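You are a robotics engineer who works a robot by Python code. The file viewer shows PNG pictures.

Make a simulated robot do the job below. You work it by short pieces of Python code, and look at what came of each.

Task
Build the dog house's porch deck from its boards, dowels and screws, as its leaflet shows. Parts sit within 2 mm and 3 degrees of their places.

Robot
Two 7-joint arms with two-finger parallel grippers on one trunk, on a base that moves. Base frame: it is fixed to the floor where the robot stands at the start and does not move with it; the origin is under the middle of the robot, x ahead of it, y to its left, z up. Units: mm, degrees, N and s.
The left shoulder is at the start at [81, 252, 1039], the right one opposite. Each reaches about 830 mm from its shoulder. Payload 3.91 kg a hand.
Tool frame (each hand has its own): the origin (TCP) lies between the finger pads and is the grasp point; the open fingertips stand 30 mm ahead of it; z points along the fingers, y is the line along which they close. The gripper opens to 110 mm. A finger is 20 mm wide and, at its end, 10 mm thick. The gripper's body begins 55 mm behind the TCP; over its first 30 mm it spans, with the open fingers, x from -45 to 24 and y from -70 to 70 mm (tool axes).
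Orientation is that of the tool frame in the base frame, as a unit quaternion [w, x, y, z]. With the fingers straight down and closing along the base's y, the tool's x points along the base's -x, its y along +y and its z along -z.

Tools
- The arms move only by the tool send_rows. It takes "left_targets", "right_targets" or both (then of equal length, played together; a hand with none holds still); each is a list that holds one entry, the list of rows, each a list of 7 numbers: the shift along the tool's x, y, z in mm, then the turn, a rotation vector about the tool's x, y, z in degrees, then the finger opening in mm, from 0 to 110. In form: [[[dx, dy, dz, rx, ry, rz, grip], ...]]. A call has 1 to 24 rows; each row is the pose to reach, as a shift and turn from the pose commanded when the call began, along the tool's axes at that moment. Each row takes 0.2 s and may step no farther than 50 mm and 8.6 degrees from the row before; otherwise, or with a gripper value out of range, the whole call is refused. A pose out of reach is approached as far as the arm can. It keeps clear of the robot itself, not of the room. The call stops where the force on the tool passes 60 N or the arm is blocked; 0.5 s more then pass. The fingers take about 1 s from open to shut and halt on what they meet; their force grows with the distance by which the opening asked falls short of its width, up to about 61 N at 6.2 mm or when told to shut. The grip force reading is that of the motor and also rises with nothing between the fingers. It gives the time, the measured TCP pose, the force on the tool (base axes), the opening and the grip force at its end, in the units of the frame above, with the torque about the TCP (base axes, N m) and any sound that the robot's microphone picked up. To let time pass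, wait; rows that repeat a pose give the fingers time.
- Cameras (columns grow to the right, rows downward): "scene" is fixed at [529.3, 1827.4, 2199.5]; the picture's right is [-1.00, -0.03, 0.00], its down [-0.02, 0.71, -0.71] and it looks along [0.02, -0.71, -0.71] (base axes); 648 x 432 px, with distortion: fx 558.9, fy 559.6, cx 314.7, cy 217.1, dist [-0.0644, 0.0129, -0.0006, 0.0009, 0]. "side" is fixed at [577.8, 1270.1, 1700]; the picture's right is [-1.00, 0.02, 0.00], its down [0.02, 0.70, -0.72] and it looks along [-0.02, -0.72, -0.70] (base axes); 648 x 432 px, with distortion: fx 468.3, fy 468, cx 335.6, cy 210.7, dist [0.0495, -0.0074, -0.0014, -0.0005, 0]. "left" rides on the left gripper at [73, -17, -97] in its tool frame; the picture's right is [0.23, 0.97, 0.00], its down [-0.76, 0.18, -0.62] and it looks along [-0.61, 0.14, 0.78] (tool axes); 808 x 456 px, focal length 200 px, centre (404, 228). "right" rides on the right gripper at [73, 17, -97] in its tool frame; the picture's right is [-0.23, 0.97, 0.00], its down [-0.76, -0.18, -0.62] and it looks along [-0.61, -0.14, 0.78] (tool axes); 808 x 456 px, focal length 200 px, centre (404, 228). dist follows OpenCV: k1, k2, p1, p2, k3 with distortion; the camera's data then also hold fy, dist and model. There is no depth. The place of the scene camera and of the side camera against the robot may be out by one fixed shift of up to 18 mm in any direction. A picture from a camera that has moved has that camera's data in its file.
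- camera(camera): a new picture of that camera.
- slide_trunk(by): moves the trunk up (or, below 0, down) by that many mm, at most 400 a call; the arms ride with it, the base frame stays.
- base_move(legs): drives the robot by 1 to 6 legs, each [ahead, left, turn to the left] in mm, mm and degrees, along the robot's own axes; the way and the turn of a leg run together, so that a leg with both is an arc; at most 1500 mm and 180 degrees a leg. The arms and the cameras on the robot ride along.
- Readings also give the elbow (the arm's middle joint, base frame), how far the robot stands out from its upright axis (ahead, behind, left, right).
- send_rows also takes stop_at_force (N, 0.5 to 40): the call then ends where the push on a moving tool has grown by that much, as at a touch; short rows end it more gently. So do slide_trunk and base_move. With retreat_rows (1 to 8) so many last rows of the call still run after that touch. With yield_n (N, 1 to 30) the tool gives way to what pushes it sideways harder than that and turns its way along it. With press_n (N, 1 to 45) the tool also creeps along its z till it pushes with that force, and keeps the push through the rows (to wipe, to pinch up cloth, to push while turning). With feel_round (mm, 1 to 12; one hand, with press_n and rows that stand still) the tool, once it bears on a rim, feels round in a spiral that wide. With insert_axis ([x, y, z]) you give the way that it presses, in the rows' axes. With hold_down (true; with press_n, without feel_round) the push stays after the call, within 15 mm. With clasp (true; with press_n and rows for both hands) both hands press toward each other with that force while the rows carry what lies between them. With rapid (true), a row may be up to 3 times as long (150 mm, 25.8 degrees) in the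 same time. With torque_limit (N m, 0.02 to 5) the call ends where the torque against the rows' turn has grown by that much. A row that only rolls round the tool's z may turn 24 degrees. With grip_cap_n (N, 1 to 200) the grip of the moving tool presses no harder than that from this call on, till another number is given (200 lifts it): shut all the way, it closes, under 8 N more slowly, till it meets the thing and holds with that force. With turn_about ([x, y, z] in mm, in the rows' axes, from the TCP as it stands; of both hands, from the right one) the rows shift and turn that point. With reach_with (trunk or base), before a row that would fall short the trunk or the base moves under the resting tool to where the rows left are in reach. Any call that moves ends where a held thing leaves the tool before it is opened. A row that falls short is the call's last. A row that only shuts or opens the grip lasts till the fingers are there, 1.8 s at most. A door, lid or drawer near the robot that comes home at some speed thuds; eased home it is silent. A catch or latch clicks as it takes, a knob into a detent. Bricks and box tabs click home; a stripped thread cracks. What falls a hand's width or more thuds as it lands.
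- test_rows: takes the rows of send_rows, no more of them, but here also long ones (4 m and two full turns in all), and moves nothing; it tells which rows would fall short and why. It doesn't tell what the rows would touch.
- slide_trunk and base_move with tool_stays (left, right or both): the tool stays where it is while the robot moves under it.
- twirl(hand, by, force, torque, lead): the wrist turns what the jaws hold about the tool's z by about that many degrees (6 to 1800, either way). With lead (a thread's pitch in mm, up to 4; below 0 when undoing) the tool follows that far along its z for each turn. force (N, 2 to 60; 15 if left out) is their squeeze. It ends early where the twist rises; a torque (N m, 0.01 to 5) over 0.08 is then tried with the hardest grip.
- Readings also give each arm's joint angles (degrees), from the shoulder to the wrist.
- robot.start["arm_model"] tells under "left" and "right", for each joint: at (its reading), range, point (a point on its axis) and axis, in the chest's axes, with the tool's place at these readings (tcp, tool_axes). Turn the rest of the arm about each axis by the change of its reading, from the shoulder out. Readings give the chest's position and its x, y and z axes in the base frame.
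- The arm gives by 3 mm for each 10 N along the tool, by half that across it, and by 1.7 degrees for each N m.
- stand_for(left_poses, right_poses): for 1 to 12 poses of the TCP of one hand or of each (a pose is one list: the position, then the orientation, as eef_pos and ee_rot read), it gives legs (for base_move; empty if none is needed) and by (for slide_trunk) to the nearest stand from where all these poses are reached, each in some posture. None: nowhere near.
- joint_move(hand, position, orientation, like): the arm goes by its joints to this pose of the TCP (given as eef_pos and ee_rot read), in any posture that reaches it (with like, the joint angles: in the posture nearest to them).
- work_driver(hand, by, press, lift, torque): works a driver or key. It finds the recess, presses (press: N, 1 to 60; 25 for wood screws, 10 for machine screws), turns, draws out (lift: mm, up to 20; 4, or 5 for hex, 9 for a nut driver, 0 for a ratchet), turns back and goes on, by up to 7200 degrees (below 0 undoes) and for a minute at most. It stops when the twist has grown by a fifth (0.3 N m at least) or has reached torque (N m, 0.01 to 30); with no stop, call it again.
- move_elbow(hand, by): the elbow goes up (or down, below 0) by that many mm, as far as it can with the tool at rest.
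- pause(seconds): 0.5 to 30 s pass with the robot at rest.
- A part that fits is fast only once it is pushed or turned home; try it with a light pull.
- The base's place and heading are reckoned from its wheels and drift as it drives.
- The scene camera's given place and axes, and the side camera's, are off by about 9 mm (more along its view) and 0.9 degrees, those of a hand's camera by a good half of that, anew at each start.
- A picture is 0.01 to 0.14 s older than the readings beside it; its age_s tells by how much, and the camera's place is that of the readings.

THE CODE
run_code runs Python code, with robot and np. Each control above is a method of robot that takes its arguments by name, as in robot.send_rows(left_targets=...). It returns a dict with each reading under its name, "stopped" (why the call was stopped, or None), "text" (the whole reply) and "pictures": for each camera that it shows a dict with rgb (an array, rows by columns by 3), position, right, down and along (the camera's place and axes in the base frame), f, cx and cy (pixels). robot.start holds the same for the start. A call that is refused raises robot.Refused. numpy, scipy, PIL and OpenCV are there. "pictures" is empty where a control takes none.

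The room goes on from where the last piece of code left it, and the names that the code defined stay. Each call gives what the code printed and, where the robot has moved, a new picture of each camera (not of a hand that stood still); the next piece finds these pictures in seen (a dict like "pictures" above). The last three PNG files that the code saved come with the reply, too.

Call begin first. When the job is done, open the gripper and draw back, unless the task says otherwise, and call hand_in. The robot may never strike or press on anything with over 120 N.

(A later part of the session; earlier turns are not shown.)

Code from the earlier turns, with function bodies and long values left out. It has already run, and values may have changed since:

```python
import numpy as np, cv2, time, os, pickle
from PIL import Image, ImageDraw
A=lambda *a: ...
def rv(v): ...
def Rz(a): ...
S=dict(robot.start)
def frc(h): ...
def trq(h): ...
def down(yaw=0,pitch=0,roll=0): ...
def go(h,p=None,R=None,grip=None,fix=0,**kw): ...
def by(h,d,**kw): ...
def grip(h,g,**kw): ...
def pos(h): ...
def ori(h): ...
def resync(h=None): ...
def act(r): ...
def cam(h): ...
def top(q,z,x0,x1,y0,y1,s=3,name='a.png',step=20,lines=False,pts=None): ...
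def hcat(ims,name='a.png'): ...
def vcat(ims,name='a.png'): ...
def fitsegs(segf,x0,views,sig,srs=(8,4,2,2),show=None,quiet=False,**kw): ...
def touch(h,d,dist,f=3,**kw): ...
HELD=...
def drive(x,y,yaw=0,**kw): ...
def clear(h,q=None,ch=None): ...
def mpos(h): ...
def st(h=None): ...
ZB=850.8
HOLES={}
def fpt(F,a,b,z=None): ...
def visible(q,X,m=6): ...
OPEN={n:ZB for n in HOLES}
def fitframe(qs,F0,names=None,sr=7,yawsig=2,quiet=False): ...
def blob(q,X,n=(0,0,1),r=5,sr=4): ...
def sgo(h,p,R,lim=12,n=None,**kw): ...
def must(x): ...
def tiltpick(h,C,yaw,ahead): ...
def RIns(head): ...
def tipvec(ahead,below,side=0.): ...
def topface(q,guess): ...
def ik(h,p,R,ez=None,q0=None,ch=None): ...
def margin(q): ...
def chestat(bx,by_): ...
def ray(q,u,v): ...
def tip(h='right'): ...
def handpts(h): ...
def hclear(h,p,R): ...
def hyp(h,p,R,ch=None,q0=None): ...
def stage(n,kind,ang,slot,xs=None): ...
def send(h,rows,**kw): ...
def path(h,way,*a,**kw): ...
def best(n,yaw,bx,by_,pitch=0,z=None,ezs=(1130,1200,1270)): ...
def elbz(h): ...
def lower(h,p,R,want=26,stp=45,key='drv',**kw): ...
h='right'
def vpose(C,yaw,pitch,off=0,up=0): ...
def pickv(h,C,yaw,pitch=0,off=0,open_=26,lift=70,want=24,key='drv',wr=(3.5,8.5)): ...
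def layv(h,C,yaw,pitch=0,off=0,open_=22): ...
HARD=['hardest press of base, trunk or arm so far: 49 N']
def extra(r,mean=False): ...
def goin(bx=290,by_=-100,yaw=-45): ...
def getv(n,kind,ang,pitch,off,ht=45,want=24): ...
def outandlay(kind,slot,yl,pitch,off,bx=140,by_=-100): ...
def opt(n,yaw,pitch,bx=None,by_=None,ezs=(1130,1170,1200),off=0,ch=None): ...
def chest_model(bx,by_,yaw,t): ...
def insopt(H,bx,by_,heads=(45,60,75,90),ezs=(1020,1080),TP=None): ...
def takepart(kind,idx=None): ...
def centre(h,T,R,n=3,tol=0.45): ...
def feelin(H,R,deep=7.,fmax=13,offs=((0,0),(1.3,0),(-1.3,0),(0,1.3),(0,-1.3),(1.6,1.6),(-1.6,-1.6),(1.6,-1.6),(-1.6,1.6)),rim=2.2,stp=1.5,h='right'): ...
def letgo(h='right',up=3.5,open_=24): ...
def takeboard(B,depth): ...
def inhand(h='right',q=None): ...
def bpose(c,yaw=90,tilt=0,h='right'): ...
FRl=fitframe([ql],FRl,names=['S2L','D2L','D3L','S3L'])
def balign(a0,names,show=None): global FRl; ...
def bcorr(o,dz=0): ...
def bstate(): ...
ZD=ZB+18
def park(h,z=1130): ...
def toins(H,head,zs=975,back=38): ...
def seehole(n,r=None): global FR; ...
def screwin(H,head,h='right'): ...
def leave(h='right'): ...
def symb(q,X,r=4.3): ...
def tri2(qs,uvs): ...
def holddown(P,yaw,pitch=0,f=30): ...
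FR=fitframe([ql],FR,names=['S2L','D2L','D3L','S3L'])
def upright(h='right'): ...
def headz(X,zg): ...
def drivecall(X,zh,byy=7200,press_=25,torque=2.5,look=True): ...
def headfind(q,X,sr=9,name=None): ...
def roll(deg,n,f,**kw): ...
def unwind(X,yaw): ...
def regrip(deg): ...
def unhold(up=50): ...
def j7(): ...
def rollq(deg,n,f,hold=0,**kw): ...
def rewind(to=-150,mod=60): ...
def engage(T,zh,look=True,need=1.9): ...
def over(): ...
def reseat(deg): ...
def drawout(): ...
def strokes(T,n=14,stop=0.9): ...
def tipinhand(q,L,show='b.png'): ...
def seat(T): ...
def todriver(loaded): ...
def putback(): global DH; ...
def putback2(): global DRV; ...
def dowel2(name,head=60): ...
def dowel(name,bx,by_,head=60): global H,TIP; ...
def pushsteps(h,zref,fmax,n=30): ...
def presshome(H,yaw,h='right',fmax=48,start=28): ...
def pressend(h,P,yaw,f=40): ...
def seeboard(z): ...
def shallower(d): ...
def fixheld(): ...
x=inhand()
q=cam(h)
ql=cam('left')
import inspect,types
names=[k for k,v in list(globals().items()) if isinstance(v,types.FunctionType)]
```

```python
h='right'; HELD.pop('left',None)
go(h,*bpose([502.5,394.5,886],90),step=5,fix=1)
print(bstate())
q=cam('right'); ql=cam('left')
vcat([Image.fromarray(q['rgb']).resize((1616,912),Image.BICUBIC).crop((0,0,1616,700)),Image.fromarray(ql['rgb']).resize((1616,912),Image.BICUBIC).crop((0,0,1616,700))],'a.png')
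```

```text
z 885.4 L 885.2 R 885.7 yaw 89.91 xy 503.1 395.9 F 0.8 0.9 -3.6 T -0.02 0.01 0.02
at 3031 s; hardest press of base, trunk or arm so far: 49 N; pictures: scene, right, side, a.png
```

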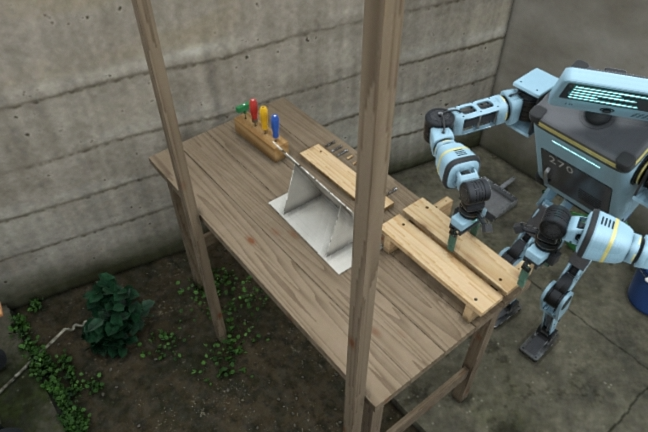

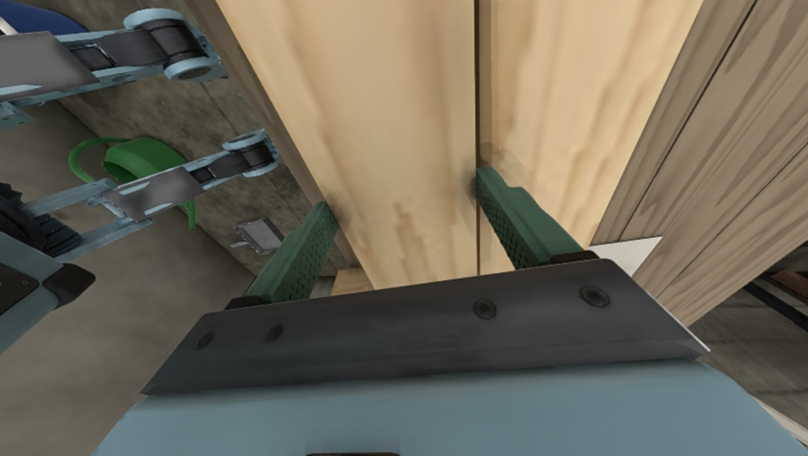

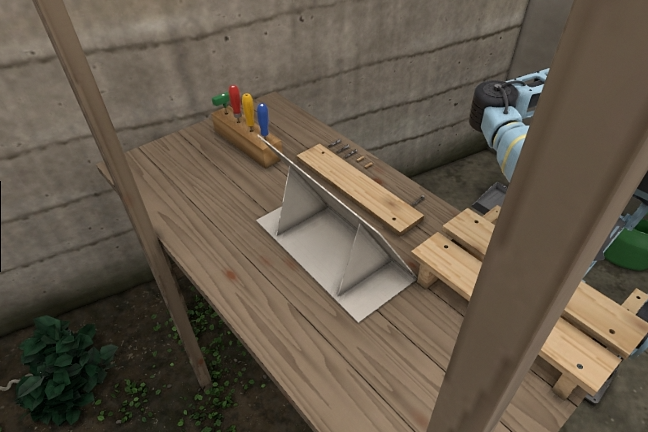

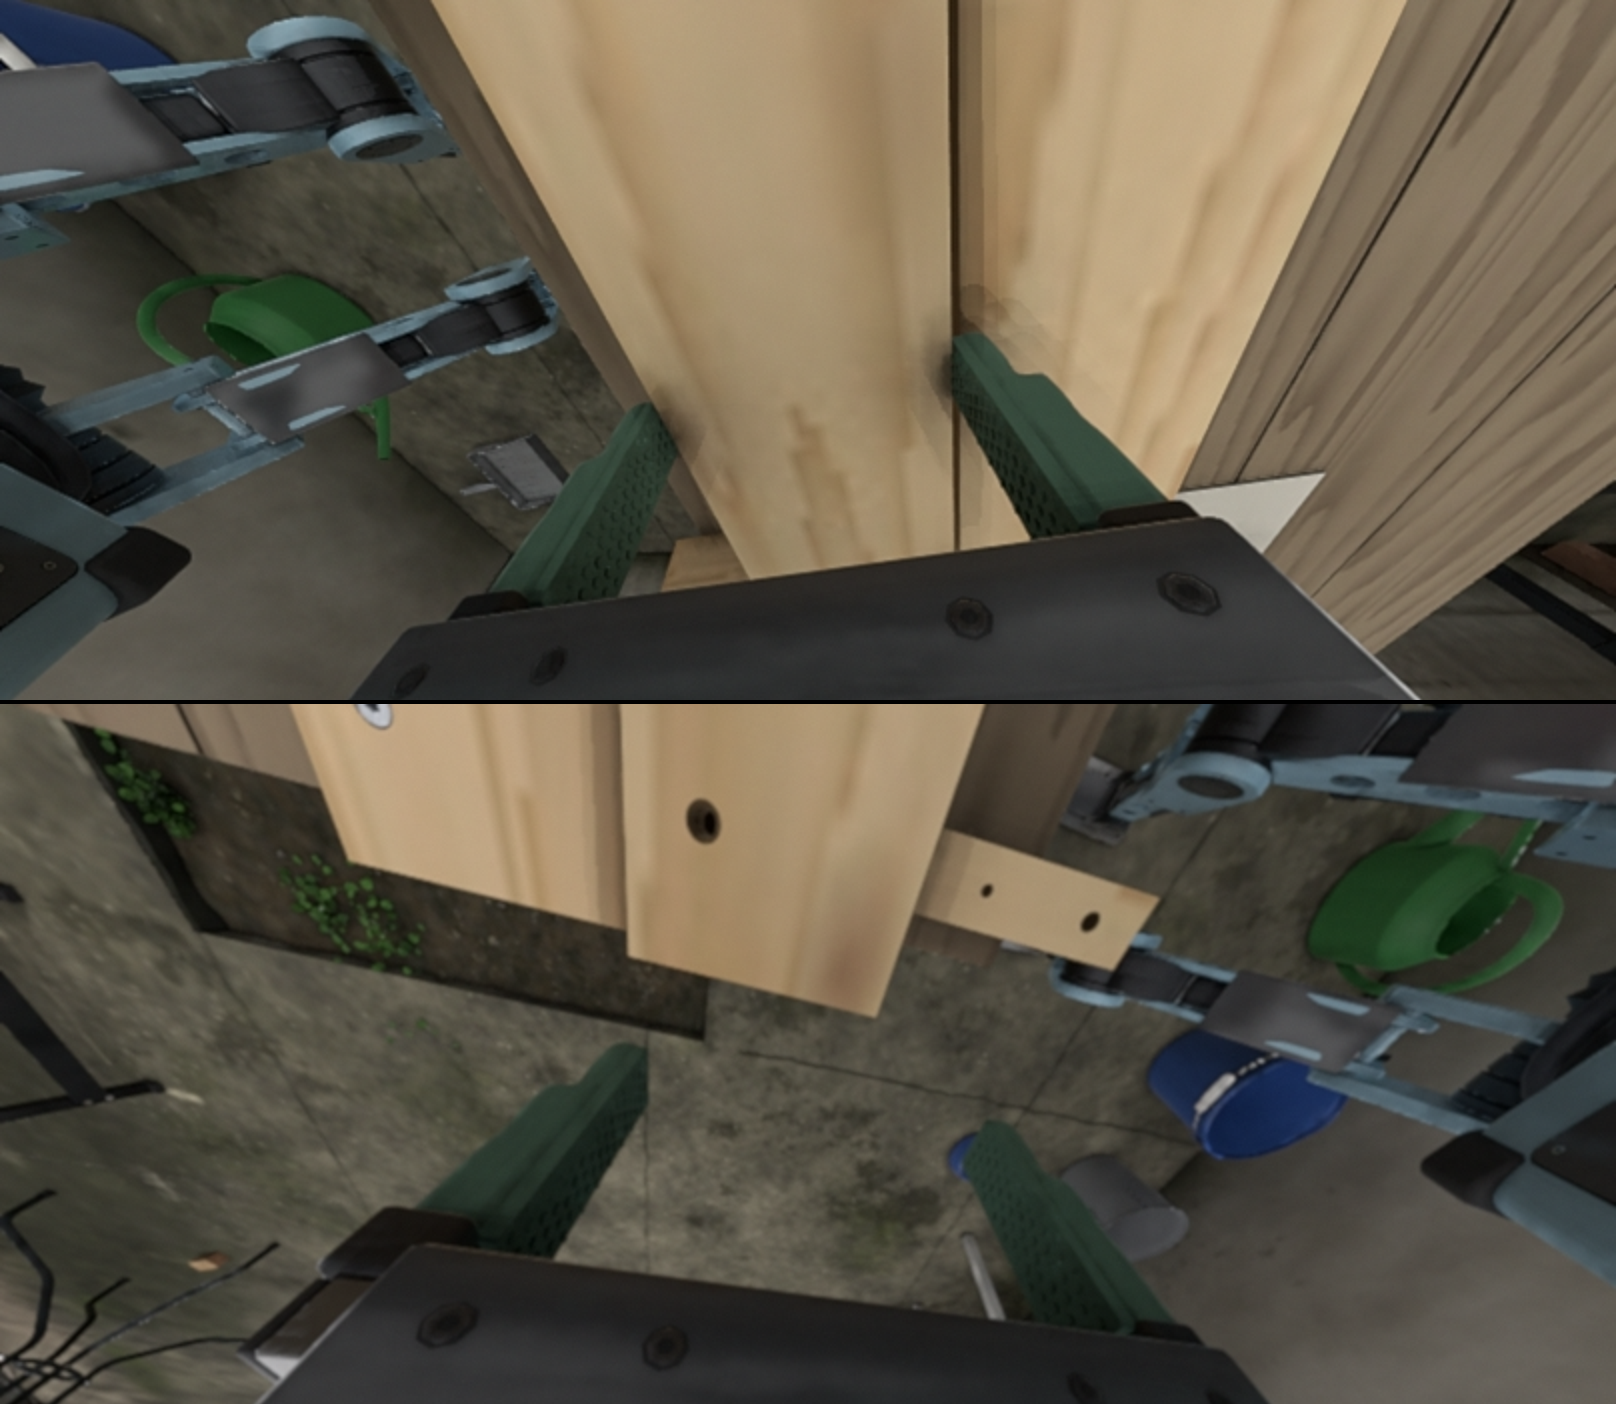

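```python
def balign2(a0,names,show=None):
    "held board against the placed neighbour at a0+104"
    global FRl
    q=cam('right'); ql=cam('left'); v,Rv=HELD['right']; c=q['tp']+q['tR']@v; Rb=q['tR']@Rv; yb=np.degrees(np.arctan2(Rb[1,0],Rb[0,0]))
    zl=(c+Rb@A(176,0,0))[2]; zr=(c-Rb@A(176,0,0))[2]; a1=a0+104
    def nb(x,q):
        F=x[:3]; z=x[3]; m=fpt(F,a1,176,z)
        return [(fpt(F,a1+47.5,220,z),fpt(F,a1-30,220,z),m),(fpt(F,a1+47.5,220,z),fpt(F,a1+47.5,160,z),m)]
    N=fitsegs(nb,[*FRl,ZD],[ql],[5,5,1,0],srs=(7,4,2,2),quiet=True)
    Fh=fitframe([ql],N[:3],names=names,quiet=True,yawsig=0.5) if names else N[:3]
    print('  left cam: neighbour frame',N.round(2),'holes frame',Fh.round(2),' at left end:',fpt(N[:3],a0,176)[:2].round(2),fpt(Fh,a0,176)[:2].round(2))
    FRl=N[:3]
    def endsegs(x,q):
        e=A(x[:3]); u=Rz(x[3])@A(1,0,0); w=Rz(x[3])@A(0,47.5,0); m=e-u*10
        return [(e+u*44+w,e+u*44-w,m),(e+u*44+w,e-u*10+w,m),(e+u*44-w,e-u*10-w,None)]
    e0=c+Rb@A(176,0,0); E=fitsegs(endsegs,[*e0,yb],[ql],[5,5,2,1],srs=(6,3,2,2),quiet=True,show=show)
    E2=fitsegs(endsegs,[E[0],E[1],zl,E[3]],[ql],[5,5,0,1],srs=(2,2),quiet=True)
    T=(fpt(N[:3],a0,176)+fpt(Fh,a0,176))/2; X=A(E[:3])+Rz(E[3])@A(0,-24,0); P,dia,_=blob(ql,X,r=5,sr=3)
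    print('  left cam: end off',(E[:2]-T[:2]).round(2),'(fixed z',(E2[:2]-T[:2]).round(2),') z',E[2].round(1),'pose z',zl.round(1),'hole',(P-X)[:2].round(2),round(float(dia),1),'yaw rel',round(E[3]-90-N[2],2))
    def edge(x,q,z):
        m=A(x[0],c[1],z); u=Rz(x[1])@A(0,1,0); return [(m-u*60,m+u*85,None)]
    o={}
    for nm,xx,z in(('nfar',c[0]+104+47.5,ZD),('nnear',c[0]+104-47.5,ZD),('hfar',c[0]+47.5,c[2]),('hnear',c[0]-47.5,c[2])):
        sg=-1 if 'far' in nm else 1
        def ed(x,q):
            m=A(x[0],c[1],z); u=Rz(x[1])@A(0,1,0); return [(m-u*(10 if nm in('hfar','nnear','hnear') else 60),m+u*85,m+A(sg*10,0,0))]
        o[nm]=fitsegs(ed,[xx,yb-90],[q],[5,1],srs=(5,3,2,2),quiet=True)
    print('  right cam:',{k:v.round(2).tolist() for k,v in o.items()},'pose',c.round(2),round(yb,2))
    dx=(o['hfar'][0]+o['hnear'][0])/2+104-(o['nfar'][0]+o['nnear'][0])/2; yr=(o['hfar'][1]+o['hnear'][1]-o['nfar'][1]-o['nnear'][1])/2
    print('  right cam: centre dx',round(dx,2),'by the gap',round(o['hfar'][0]+9-o['nnear'][0],2),'yaw rel',round(yr,2),'by the gap',round(o['hfar'][1]-o['nnear'][1],2))
    return dict(l=E[:2]-T[:2],yl=E[3]-90-N[2],dx=dx,yr=yr,c=c,yb=yb)
FRl=FR.copy(); o=balign2(0,['D3L','S3L'],show='a.png')
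```

```text
left cam: neighbour frame [499.69 392.93  -0.52 868.8 ] holes frame [500.11 388.61  -0.38]  at left end: [501.28 568.93] [501.27 564.61]
  left cam: end off [2.55 2.97] (fixed z [2.58 3.05] ) z 886.1 pose z 885.8 hole [-0.04 -0.1 ] 10.2 yaw rel 0.17
  right cam: {'nfar': [652.32, 0.07], 'nnear': [557.79, 0.27], 'hfar': [550.29, -0.23], 'hnear': [455.37, -0.34]} pose [502.79 395.21 886.25] 89.73
  right cam: centre dx 1.78 by the gap 1.51 yaw rel -0.46 by the gap -0.5
at 3031 s; hardest press of base, trunk or arm so far: 49 N; pictures: a.png
```

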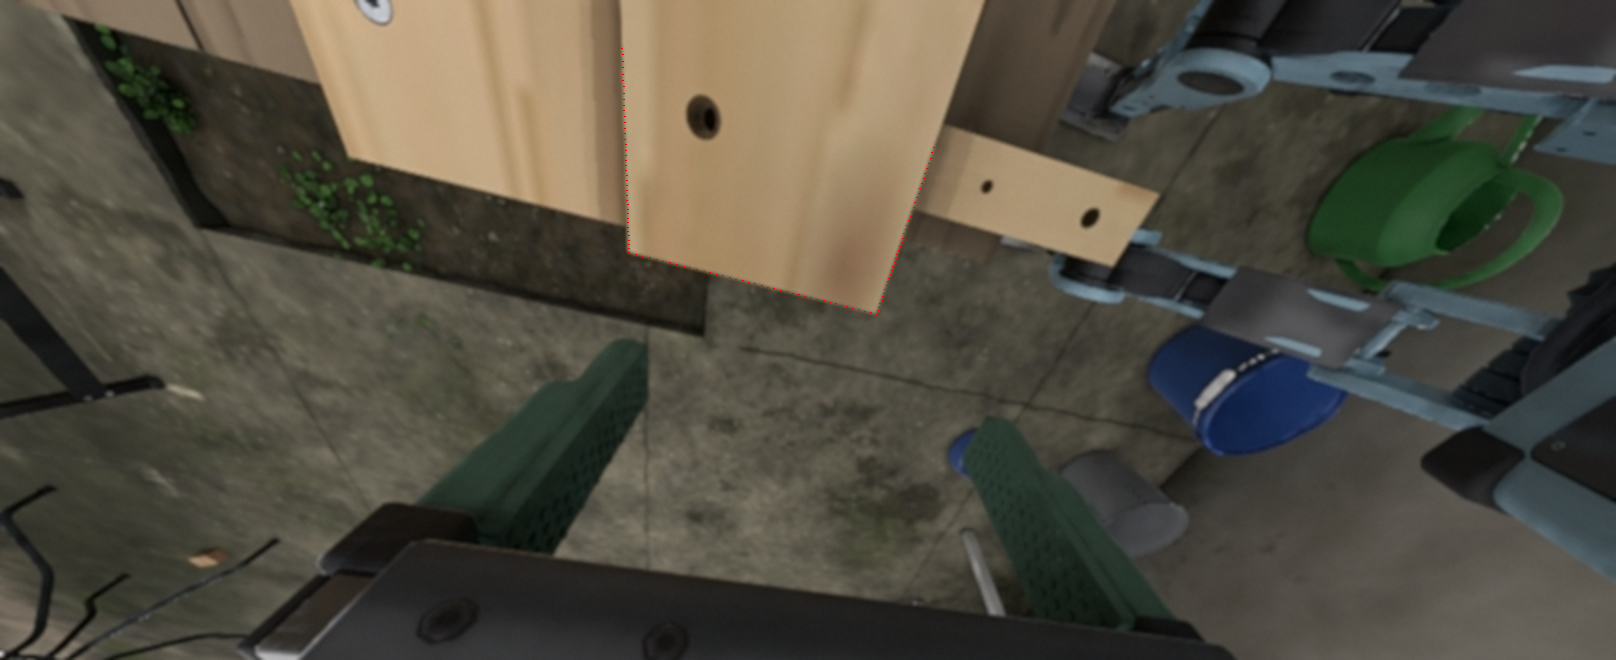

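```python
QL=[cam('left')]
print(clear('left'))
for p in ([500,600,975],[440,600,975]):
    must(sgo('left',p,down(90,0),fix=1)); QL.append(cam('left'))
hcat([top(q,ZB,340,670,520,640,3,None,20,True) for q in QL]+[top(QL[1],ZD,340,670,520,640,3,None,20,True)],'a.png')
for q in QL:
    out=[]
    for n,a,z,r in (('D3L',-128,ZB,4),('S3L',-80,ZB,HOLES['S3L'][2]),('S1L',128,ZD,5)):
        X=fpt(A(500.1,389.5,0),a,176,z)
        if visible(q,X):
            P,dia,_=blob(q,X,r=r,sr=5); out.append((n,P[:2].round(2).tolist(),round(float(dia),1)))
    print(q['position'].round(),out)
```

```text
{'wall': 1328, 'leaf': 422, 'drv': 959, 'post': 488, 'tab': 220}
[ 495.  567. 1046.] [('D3L', [373.26, 565.35], 7.1), ('S3L', [421.29, 565.25], 4.5)]
[ 519.  533. 1062.] [('D3L', [373.1, 565.67], 7.0), ('S3L', [421.2, 565.57], 4.5), ('S1L', [630.51, 565.36], 8.6)]
[ 459.  532. 1060.] [('D3L', [373.42, 565.86], 7.1), ('S3L', [421.5, 565.9], 4.5), ('S1L', [630.66, 565.99], 9.1)]
at 3034 s; hardest press of base, trunk or arm so far: 49 N; pictures: scene, left, side, a.png
```

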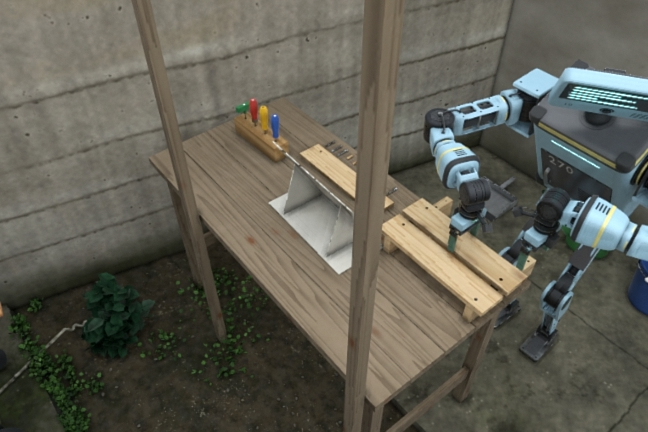

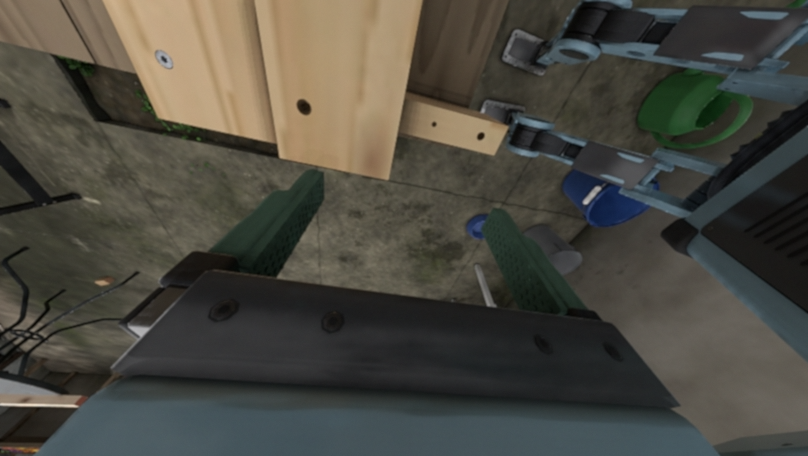

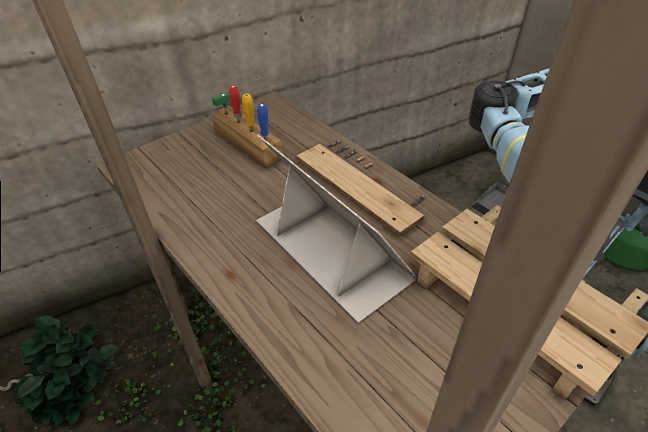

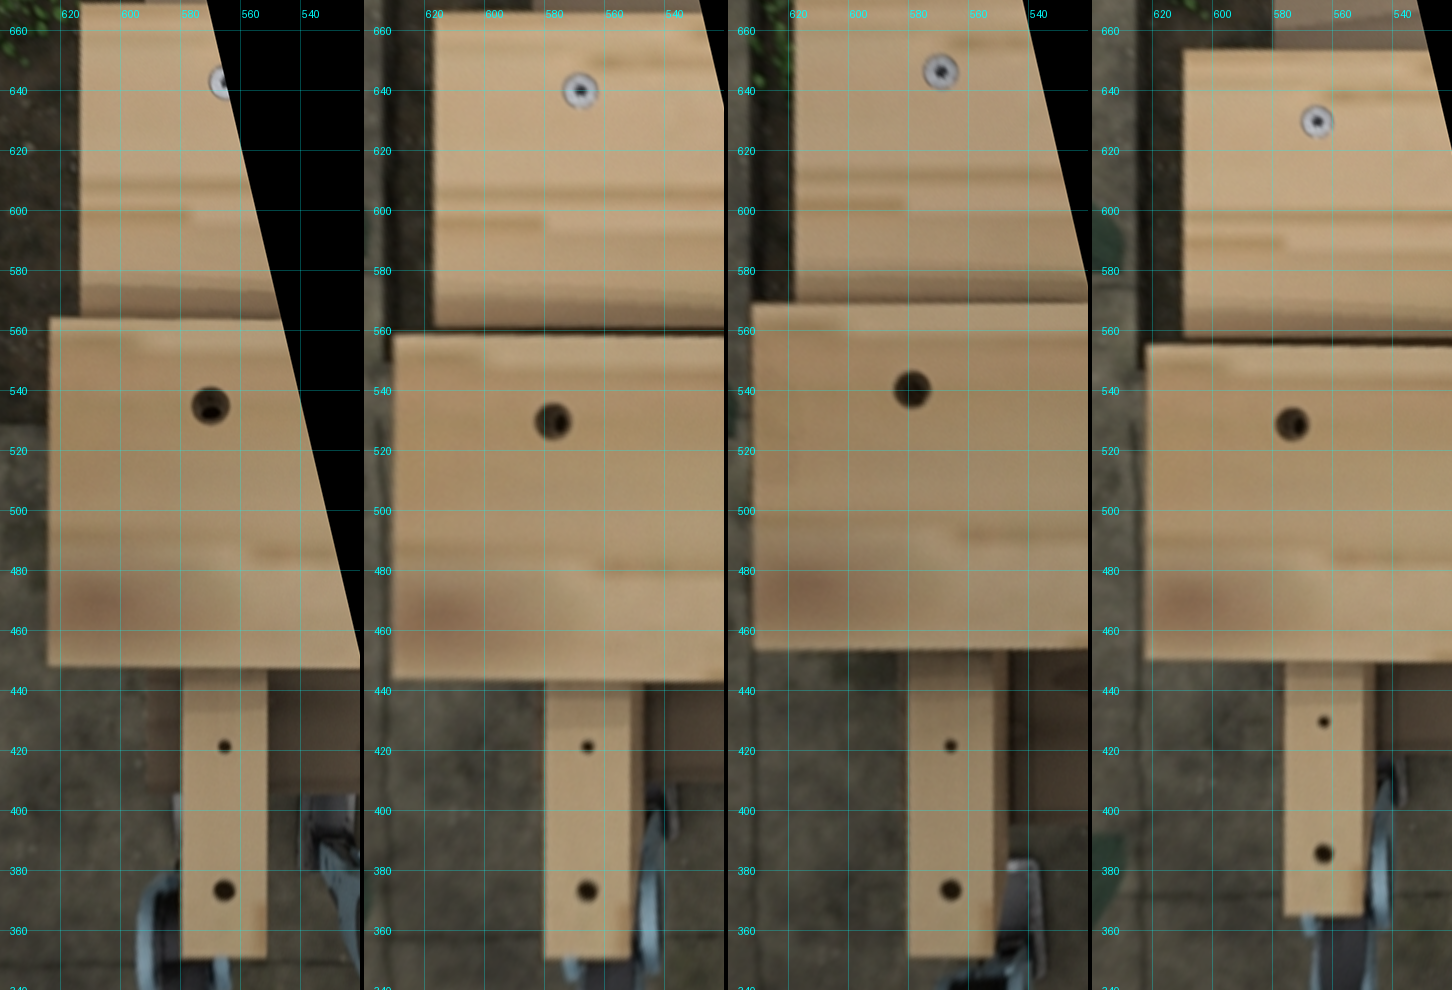

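```python
must(sgo('left',[480,622,965],down(90,0),fix=1))
FRl=A(501.5,389.5,0); o=balign2(0,['D3L','S3L'],show='a.png')
```

```text
left cam: neighbour frame [500.72 391.32  -0.21 868.8 ] holes frame [501.15 390.44  -0.15]  at left end: [501.38 567.32] [501.61 566.44]
  left cam: end off [0.77 4.45] (fixed z [0.89 4.76] ) z 886.7 pose z 885.9 hole [-0.21 -0.07] 10.1 yaw rel 0.52
  right cam: {'nfar': [652.48, -0.08], 'nnear': [557.59, -0.14], 'hfar': [550.23, -0.06], 'hnear': [455.34, -0.06]} pose [502.72 395.26 886.  ] 89.93
  right cam: centre dx 1.75 by the gap 1.64 yaw rel 0.05 by the gap 0.08
at 3035 s; hardest press of base, trunk or arm so far: 49 N; pictures: scene, left, side, a.png
```

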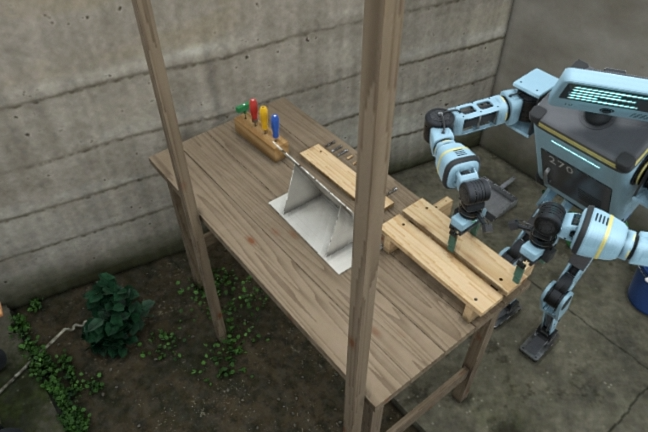

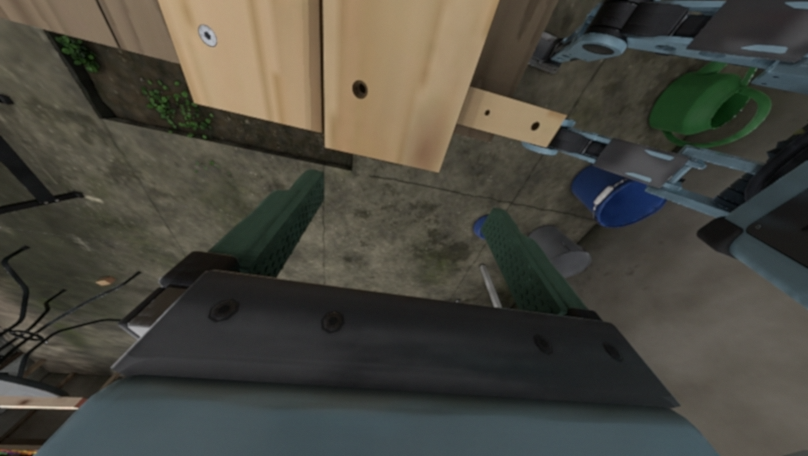

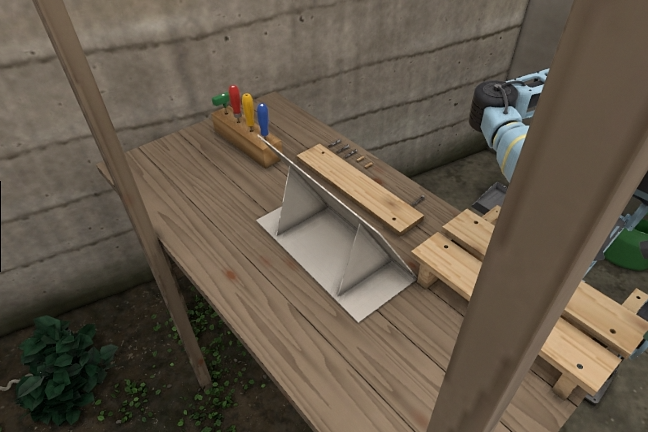

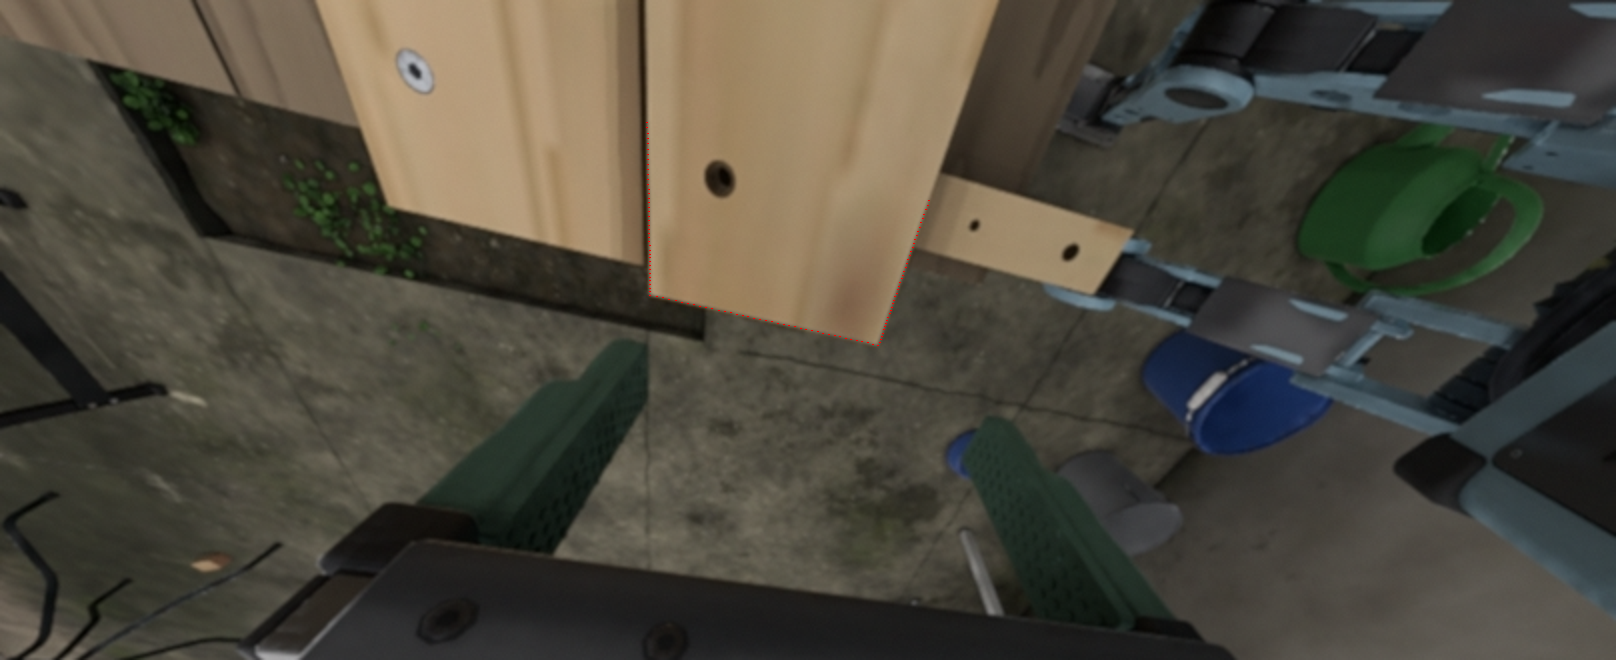

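```python
go(h,pos(h)+A(-1.5,-4.5,-3),Rz(-0.1)@ori(h),step=3,quiet=True,hold=2); print(bstate())
o=balign2(0,['D3L','S3L'])
```

```text
z 883.4 L 883.4 R 883.5 yaw 89.75 xy 501.8 391.1 F -1.1 -0.1 -3.6 T -0.00 0.01 -0.01
  left cam: neighbour frame [500.2  391.03  -0.25 868.8 ] holes frame [501.04 390.21  -0.18]  at left end: [500.96 567.03] [501.59 566.21]
  left cam: end off [2.12 0.24] (fixed z [2.08 0.09] ) z 883.3 pose z 883.7 hole [-0.17 -0.1 ] 10.1 yaw rel -0.05
  right cam: {'nfar': [652.83, 0.16], 'nnear': [557.3, 0.11], 'hfar': [549.49, -0.34], 'hnear': [454.6, -0.33]} pose [501.97 391.4  883.77] 89.65
  right cam: centre dx 0.98 by the gap 1.19 yaw rel -0.47 by the gap -0.45
at 3036 s; hardest press of base, trunk or arm so far: 49 N; pictures: scene, right, side
```

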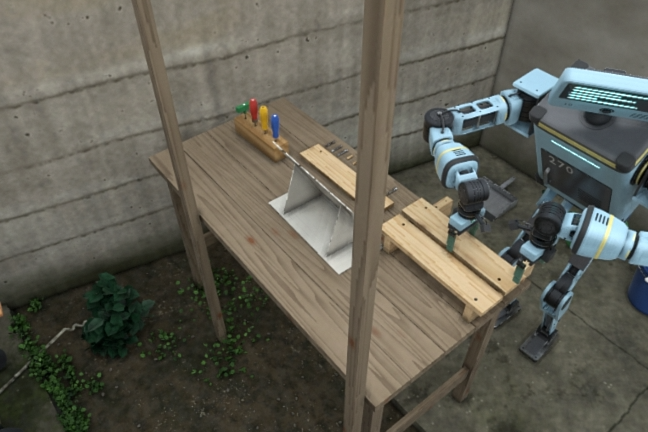

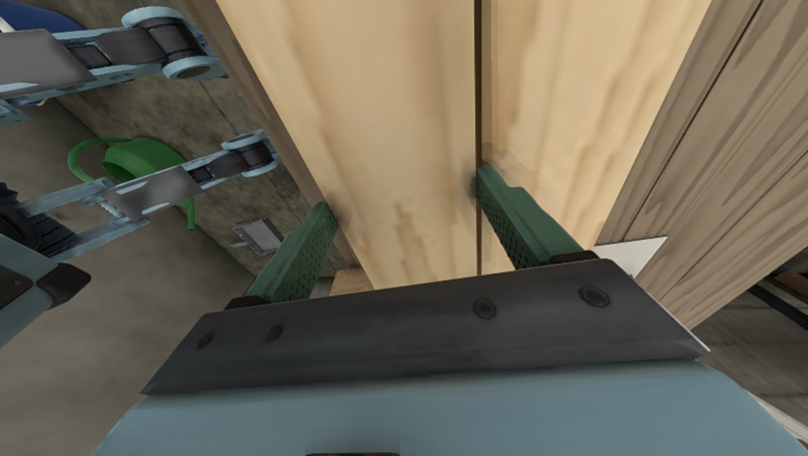

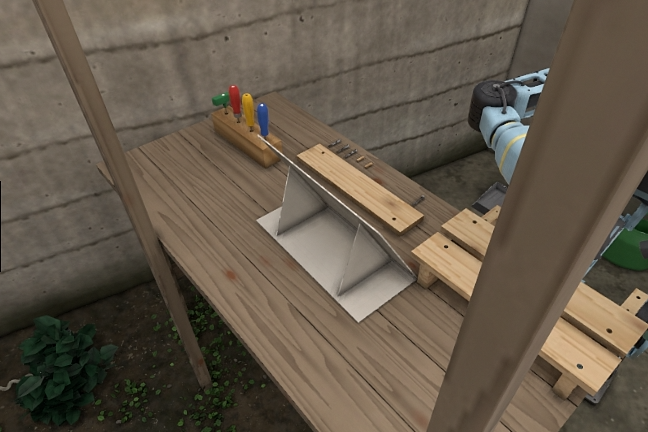

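```python
go(h,pos(h)+A(-1.1,-0.2,-1.5),Rz(0.25)@ori(h),step=3,quiet=True,hold=2); print(bstate())
o=balign2(0,['D3L','S3L'])
```

```text
z 882.2 L 882.3 R 882.2 yaw 89.99 xy 500.9 390.8 F -0.3 0.1 -3.8 T -0.03 0.01 -0.04
  left cam: neighbour frame [500.19 391.03  -0.25 868.8 ] holes frame [501.01 390.21  -0.18]  at left end: [500.97 567.03] [501.55 566.21]
  left cam: end off [-0.23 -0.84] (fixed z [-0.25 -0.93] ) z 881.8 pose z 882.1 hole [-0.28 -0.04] 10.2 yaw rel 0.59
  right cam: {'nfar': [652.94, -0.06], 'nnear': [557.16, -0.17], 'hfar': [548.69, 0.05], 'hnear': [453.77, 0.08]} pose [501.13 391.01 881.98] 90.04
  right cam: centre dx 0.18 by the gap 0.53 yaw rel 0.18 by the gap 0.22
at 3037 s; hardest press of base, trunk or arm so far: 49 N; pictures: scene, side
```

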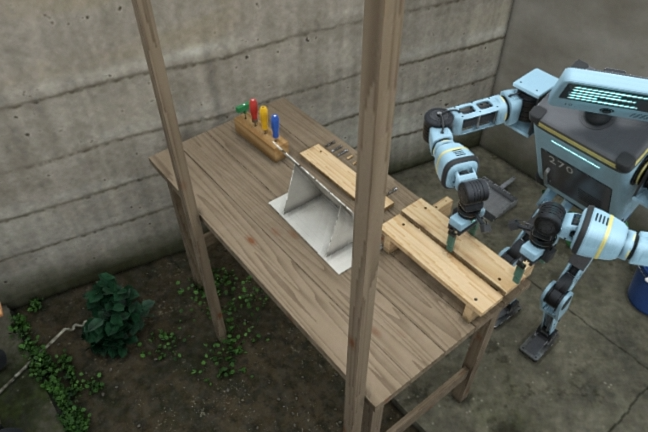

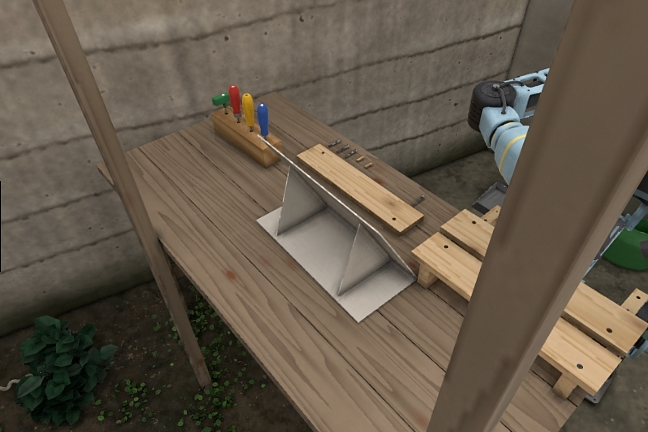

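```python
go(h,pos(h)+A(-0.2,0.5,-1.3),Rz(-0.04)@ori(h),step=3,quiet=True,hold=2); print(bstate())
o=balign2(0,['D3L','S3L'])
for i in range(5):
    by(h,[0,0,-1.3],quiet=True,hold=2); print(bstate())
    if frc(h)[2]>3 or abs(trq(h)[0])>0.35: break
```

```text
z 879.4 L 879.5 R 879.3 yaw 90.06 xy 501.0 391.6 F -0.1 -0.0 -3.3 T 0.02 -0.02 0.00
  left cam: neighbour frame [500.2  391.08  -0.25 868.8 ] holes frame [501.   390.25  -0.18]  at left end: [500.97 567.08] [501.55 566.25]
  left cam: end off [-0.81 -0.31] (fixed z [-0.81 -0.29] ) z 880.3 pose z 880.3 hole [-0.2  -0.04] 10.1 yaw rel 0.49
  right cam: {'nfar': [653.21, -0.01], 'nnear': [557.76, -0.13], 'hfar': [548.77, 0.04], 'hnear': [453.91, 0.16]} pose [501.26 391.45 880.06] 90.09
  right cam: centre dx -0.14 by the gap 0.01 yaw rel 0.17 by the gap 0.17
z 879.0 L 879.2 R 878.9 yaw 90.12 xy 500.3 391.5 F 0.3 0.4 -2.7 T 0.02 0.01 0.00
z 878.8 L 879.0 R 878.7 yaw 90.15 xy 500.5 391.4 F 0.2 -0.8 -3.9 T -0.04 -0.01 0.00
z 876.9 L 877.1 R 876.8 yaw 90.13 xy 500.2 389.9 F -0.6 -0.2 -4.5 T -0.03 0.01 -0.10
z 876.4 L 876.6 R 876.2 yaw 90.12 xy 500.5 390.2 F 2.7 -1.7 -1.4 T -0.06 -0.04 0.00
z 876.4 L 876.5 R 876.4 yaw 90.07 xy 500.9 390.6 F 5.1 -0.8 0.9 T -0.02 -0.06 -0.03
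at 3041 s; hardest press of base, trunk or arm so far: 49 N; pictures: scene, right, side
```

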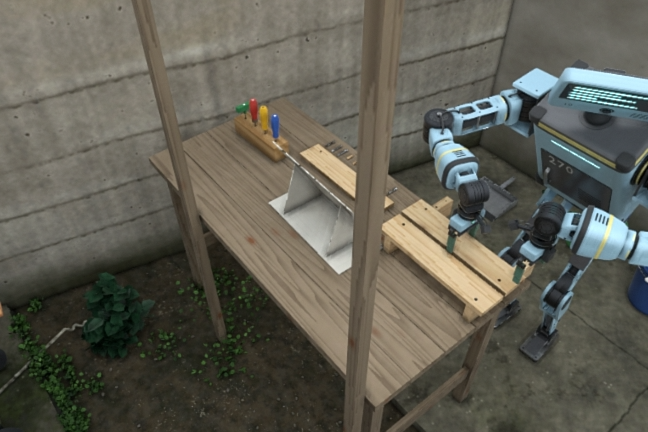

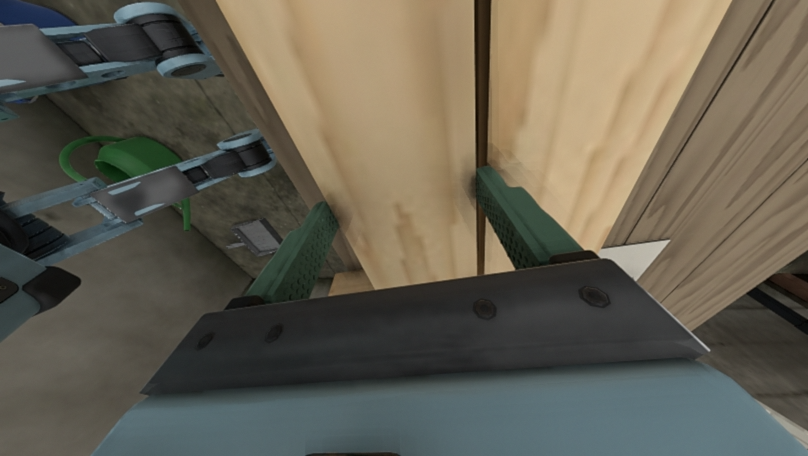

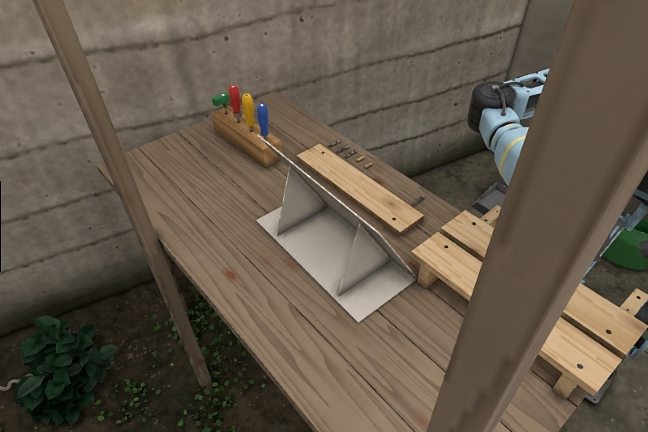

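```python
for i in range(6):
    F=frc(h); by(h,[np.clip(F[0]*0.12,-.7,.7),np.clip(F[1]*0.12,-.7,.7),-1.3],quiet=True,hold=2); print(bstate())
    zc=(mpos(h)+ori(h)@HELD[h][0])[2]
    if frc(h)[2]>14 or abs(trq(h)[0])>0.5 or zc<874.6: break
o=balign2(0,['D3L','S3L'])
```

```text
z 876.3 L 876.4 R 876.3 yaw 90.00 xy 501.0 390.6 F 2.2 -2.2 0.8 T -0.03 -0.01 -0.09
z 875.9 L 876.0 R 875.8 yaw 89.95 xy 501.0 390.7 F 1.7 0.4 3.7 T -0.07 -0.00 -0.09
z 875.6 L 875.9 R 875.4 yaw 89.84 xy 500.7 390.3 F 2.4 1.4 4.7 T -0.06 -0.04 -0.08
z 875.1 L 875.3 R 875.0 yaw 89.84 xy 500.8 390.3 F 0.2 -2.3 6.8 T -0.09 0.10 -0.06
z 875.0 L 875.2 R 874.9 yaw 89.84 xy 501.1 391.6 F 1.3 -0.3 8.4 T -0.11 0.07 -0.09
z 875.0 L 875.1 R 875.0 yaw 89.84 xy 500.7 391.6 F -0.5 -1.8 10.6 T -0.16 0.09 -0.14
  left cam: neighbour frame [499.6  390.87  -0.3  868.8 ] holes frame [500.4  389.92  -0.24]  at left end: [500.5  566.87] [501.13 565.92]
  left cam: end off [-0.1  -0.27] (fixed z [-0.1  -0.25] ) z 874.4 pose z 874.3 hole [-0.21 -0.02] 10.1 yaw rel 0.37
  right cam: {'nfar': [652.73, -0.15], 'nnear': [557.28, -0.13], 'hfar': [548.51, -0.08], 'hnear': [453.59, -0.05]} pose [500.9  390.76 874.3 ] 89.88
  right cam: centre dx 0.05 by the gap 0.23 yaw rel 0.08 by the gap 0.05
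at 3045 s; hardest press of base, trunk or arm so far: 49 N; pictures: scene, side
```

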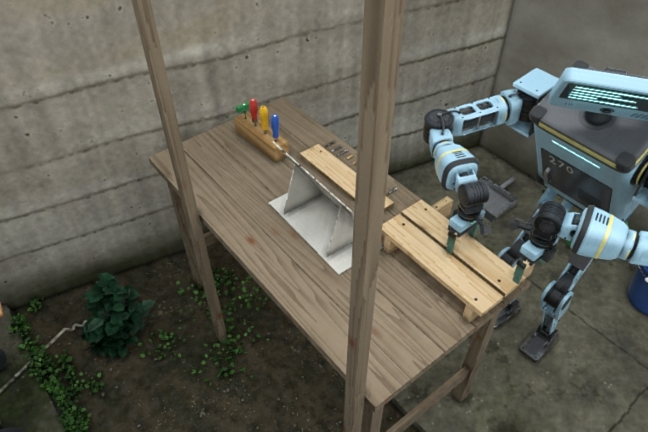

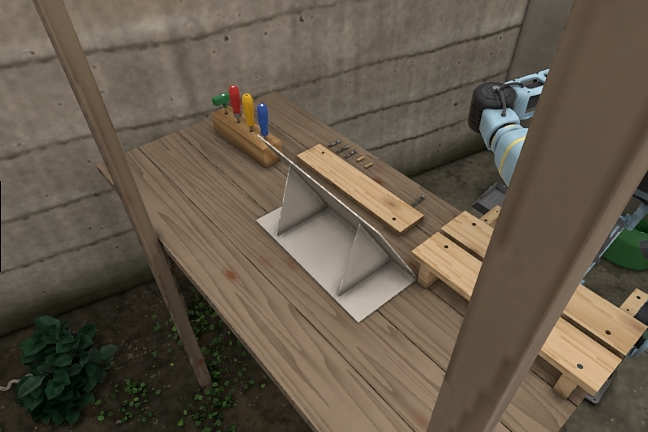

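```python
send(h,[[0,0,0,0,0,0,0]]*6,press_n=1.5); resync(h); print(bstate())
by(h,[0,0,0.6],quiet=True,hold=1); grip(h,103); print(frc(h).round(1),S['right_width'])
by(h,[0,0,40],step=6,quiet=True); HELD.pop(h)
FR=A(500.8,390.8,-0.1); OPEN['S2R']=OPEN['S2L']=ZD
must(sgo('left',[440,720,1060],down(90,0)))
st()
```

```text
z 875.0 L 875.0 R 875.0 yaw 89.95 xy 500.6 391.6 F -0.6 0.7 -2.9 T -0.04 0.06 -0.11
[-0.1  0.5  0. ] 102.8
L p [ 437.9  716.9 1059.2] z [-0.002 -0.001 -1.   ] y [-1.    -0.002  0.002] w 109.9 F [-0.6 -0.4  0.3] T [0.01 0.   0.  ] j [132  49 -86 111 -76 100 -27] elb [ 275.  972. 1186.]
R p [500.7 390.2 940.2] z [ 0.002  0.001 -1.   ] y [ 1.    -0.     0.002] w 102.8 F [ 0.4 -0.4 -0.2] T [-0.    0.06 -0.02] j [116  27 -88  95 -91  92 -22] elb [ 361.  115. 1124.]
at 3052 s; hardest press of base, trunk or arm so far: 49 N; pictures: scene, right, left, side
```

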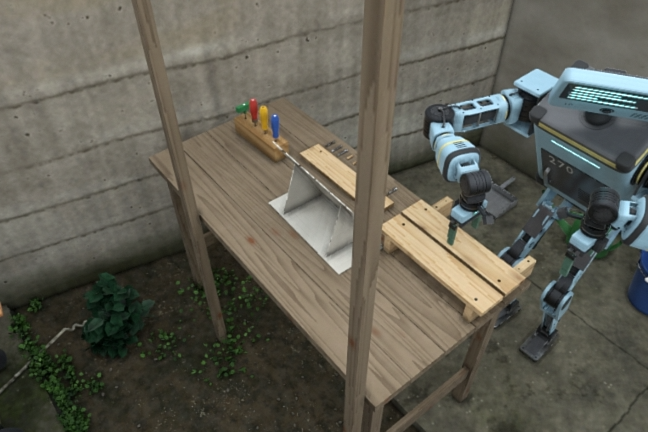

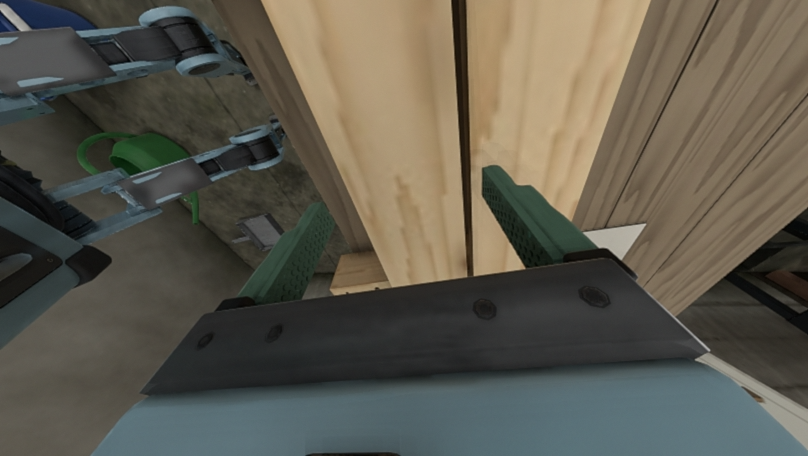

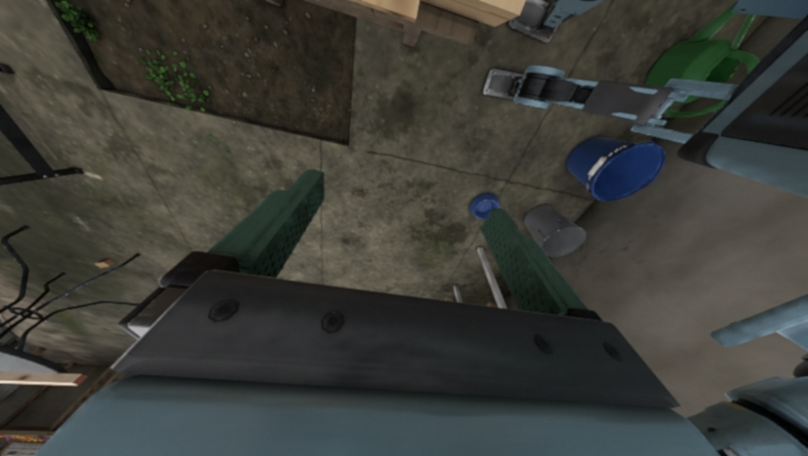

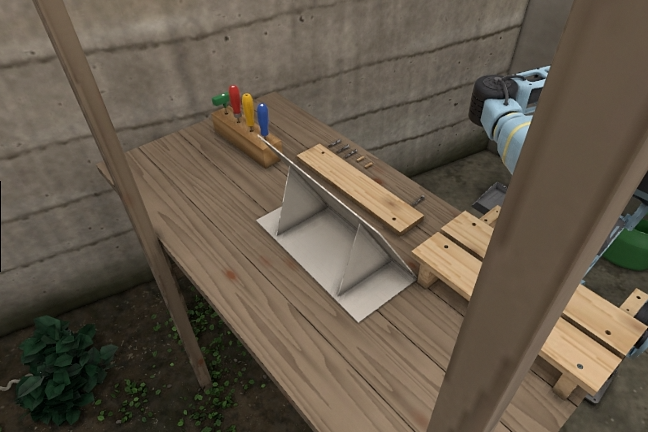

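```python
park('left')
pressend(h,fpt(FR,14,-176),-90,22)
pressend(h,fpt(FR,-14,176),-90,40)
pressend(h,fpt(FR,14,-176),-90,40)
```

```text
touch: force [514.7 216.2 901.4] [ 0.4 -0.1  0.9]
  first touch 3.1
  pushed 2.6/7 4.2/9 3.8/12 1.9/13 0.7/17 0.3/19 -0.2/20 0.8/21 0.8/26 relaxed 0.1
  touch: force [487.3 565.7 901.9] [-0.5 -0.1 -1.3]
  first touch 3.6
  pushed 2.8/7 1.8/12 0.3/22 0.3/29 0.3/33 0.3/34 0.3/39 0.3/43 relaxed 0.4
  touch: force [516.5 215.5 898.6] [-0.8 -0.1  0.8]
  first touch 0.3
  pushed 0.3/8 0.2/18 0.1/26 0.1/29 0.0/34 0.0/36 0.0/38 0.0/42 relaxed 0.1
at 3097 s; hardest press of base, trunk or arm so far: 49 N; pictures: scene, right, left, side
```

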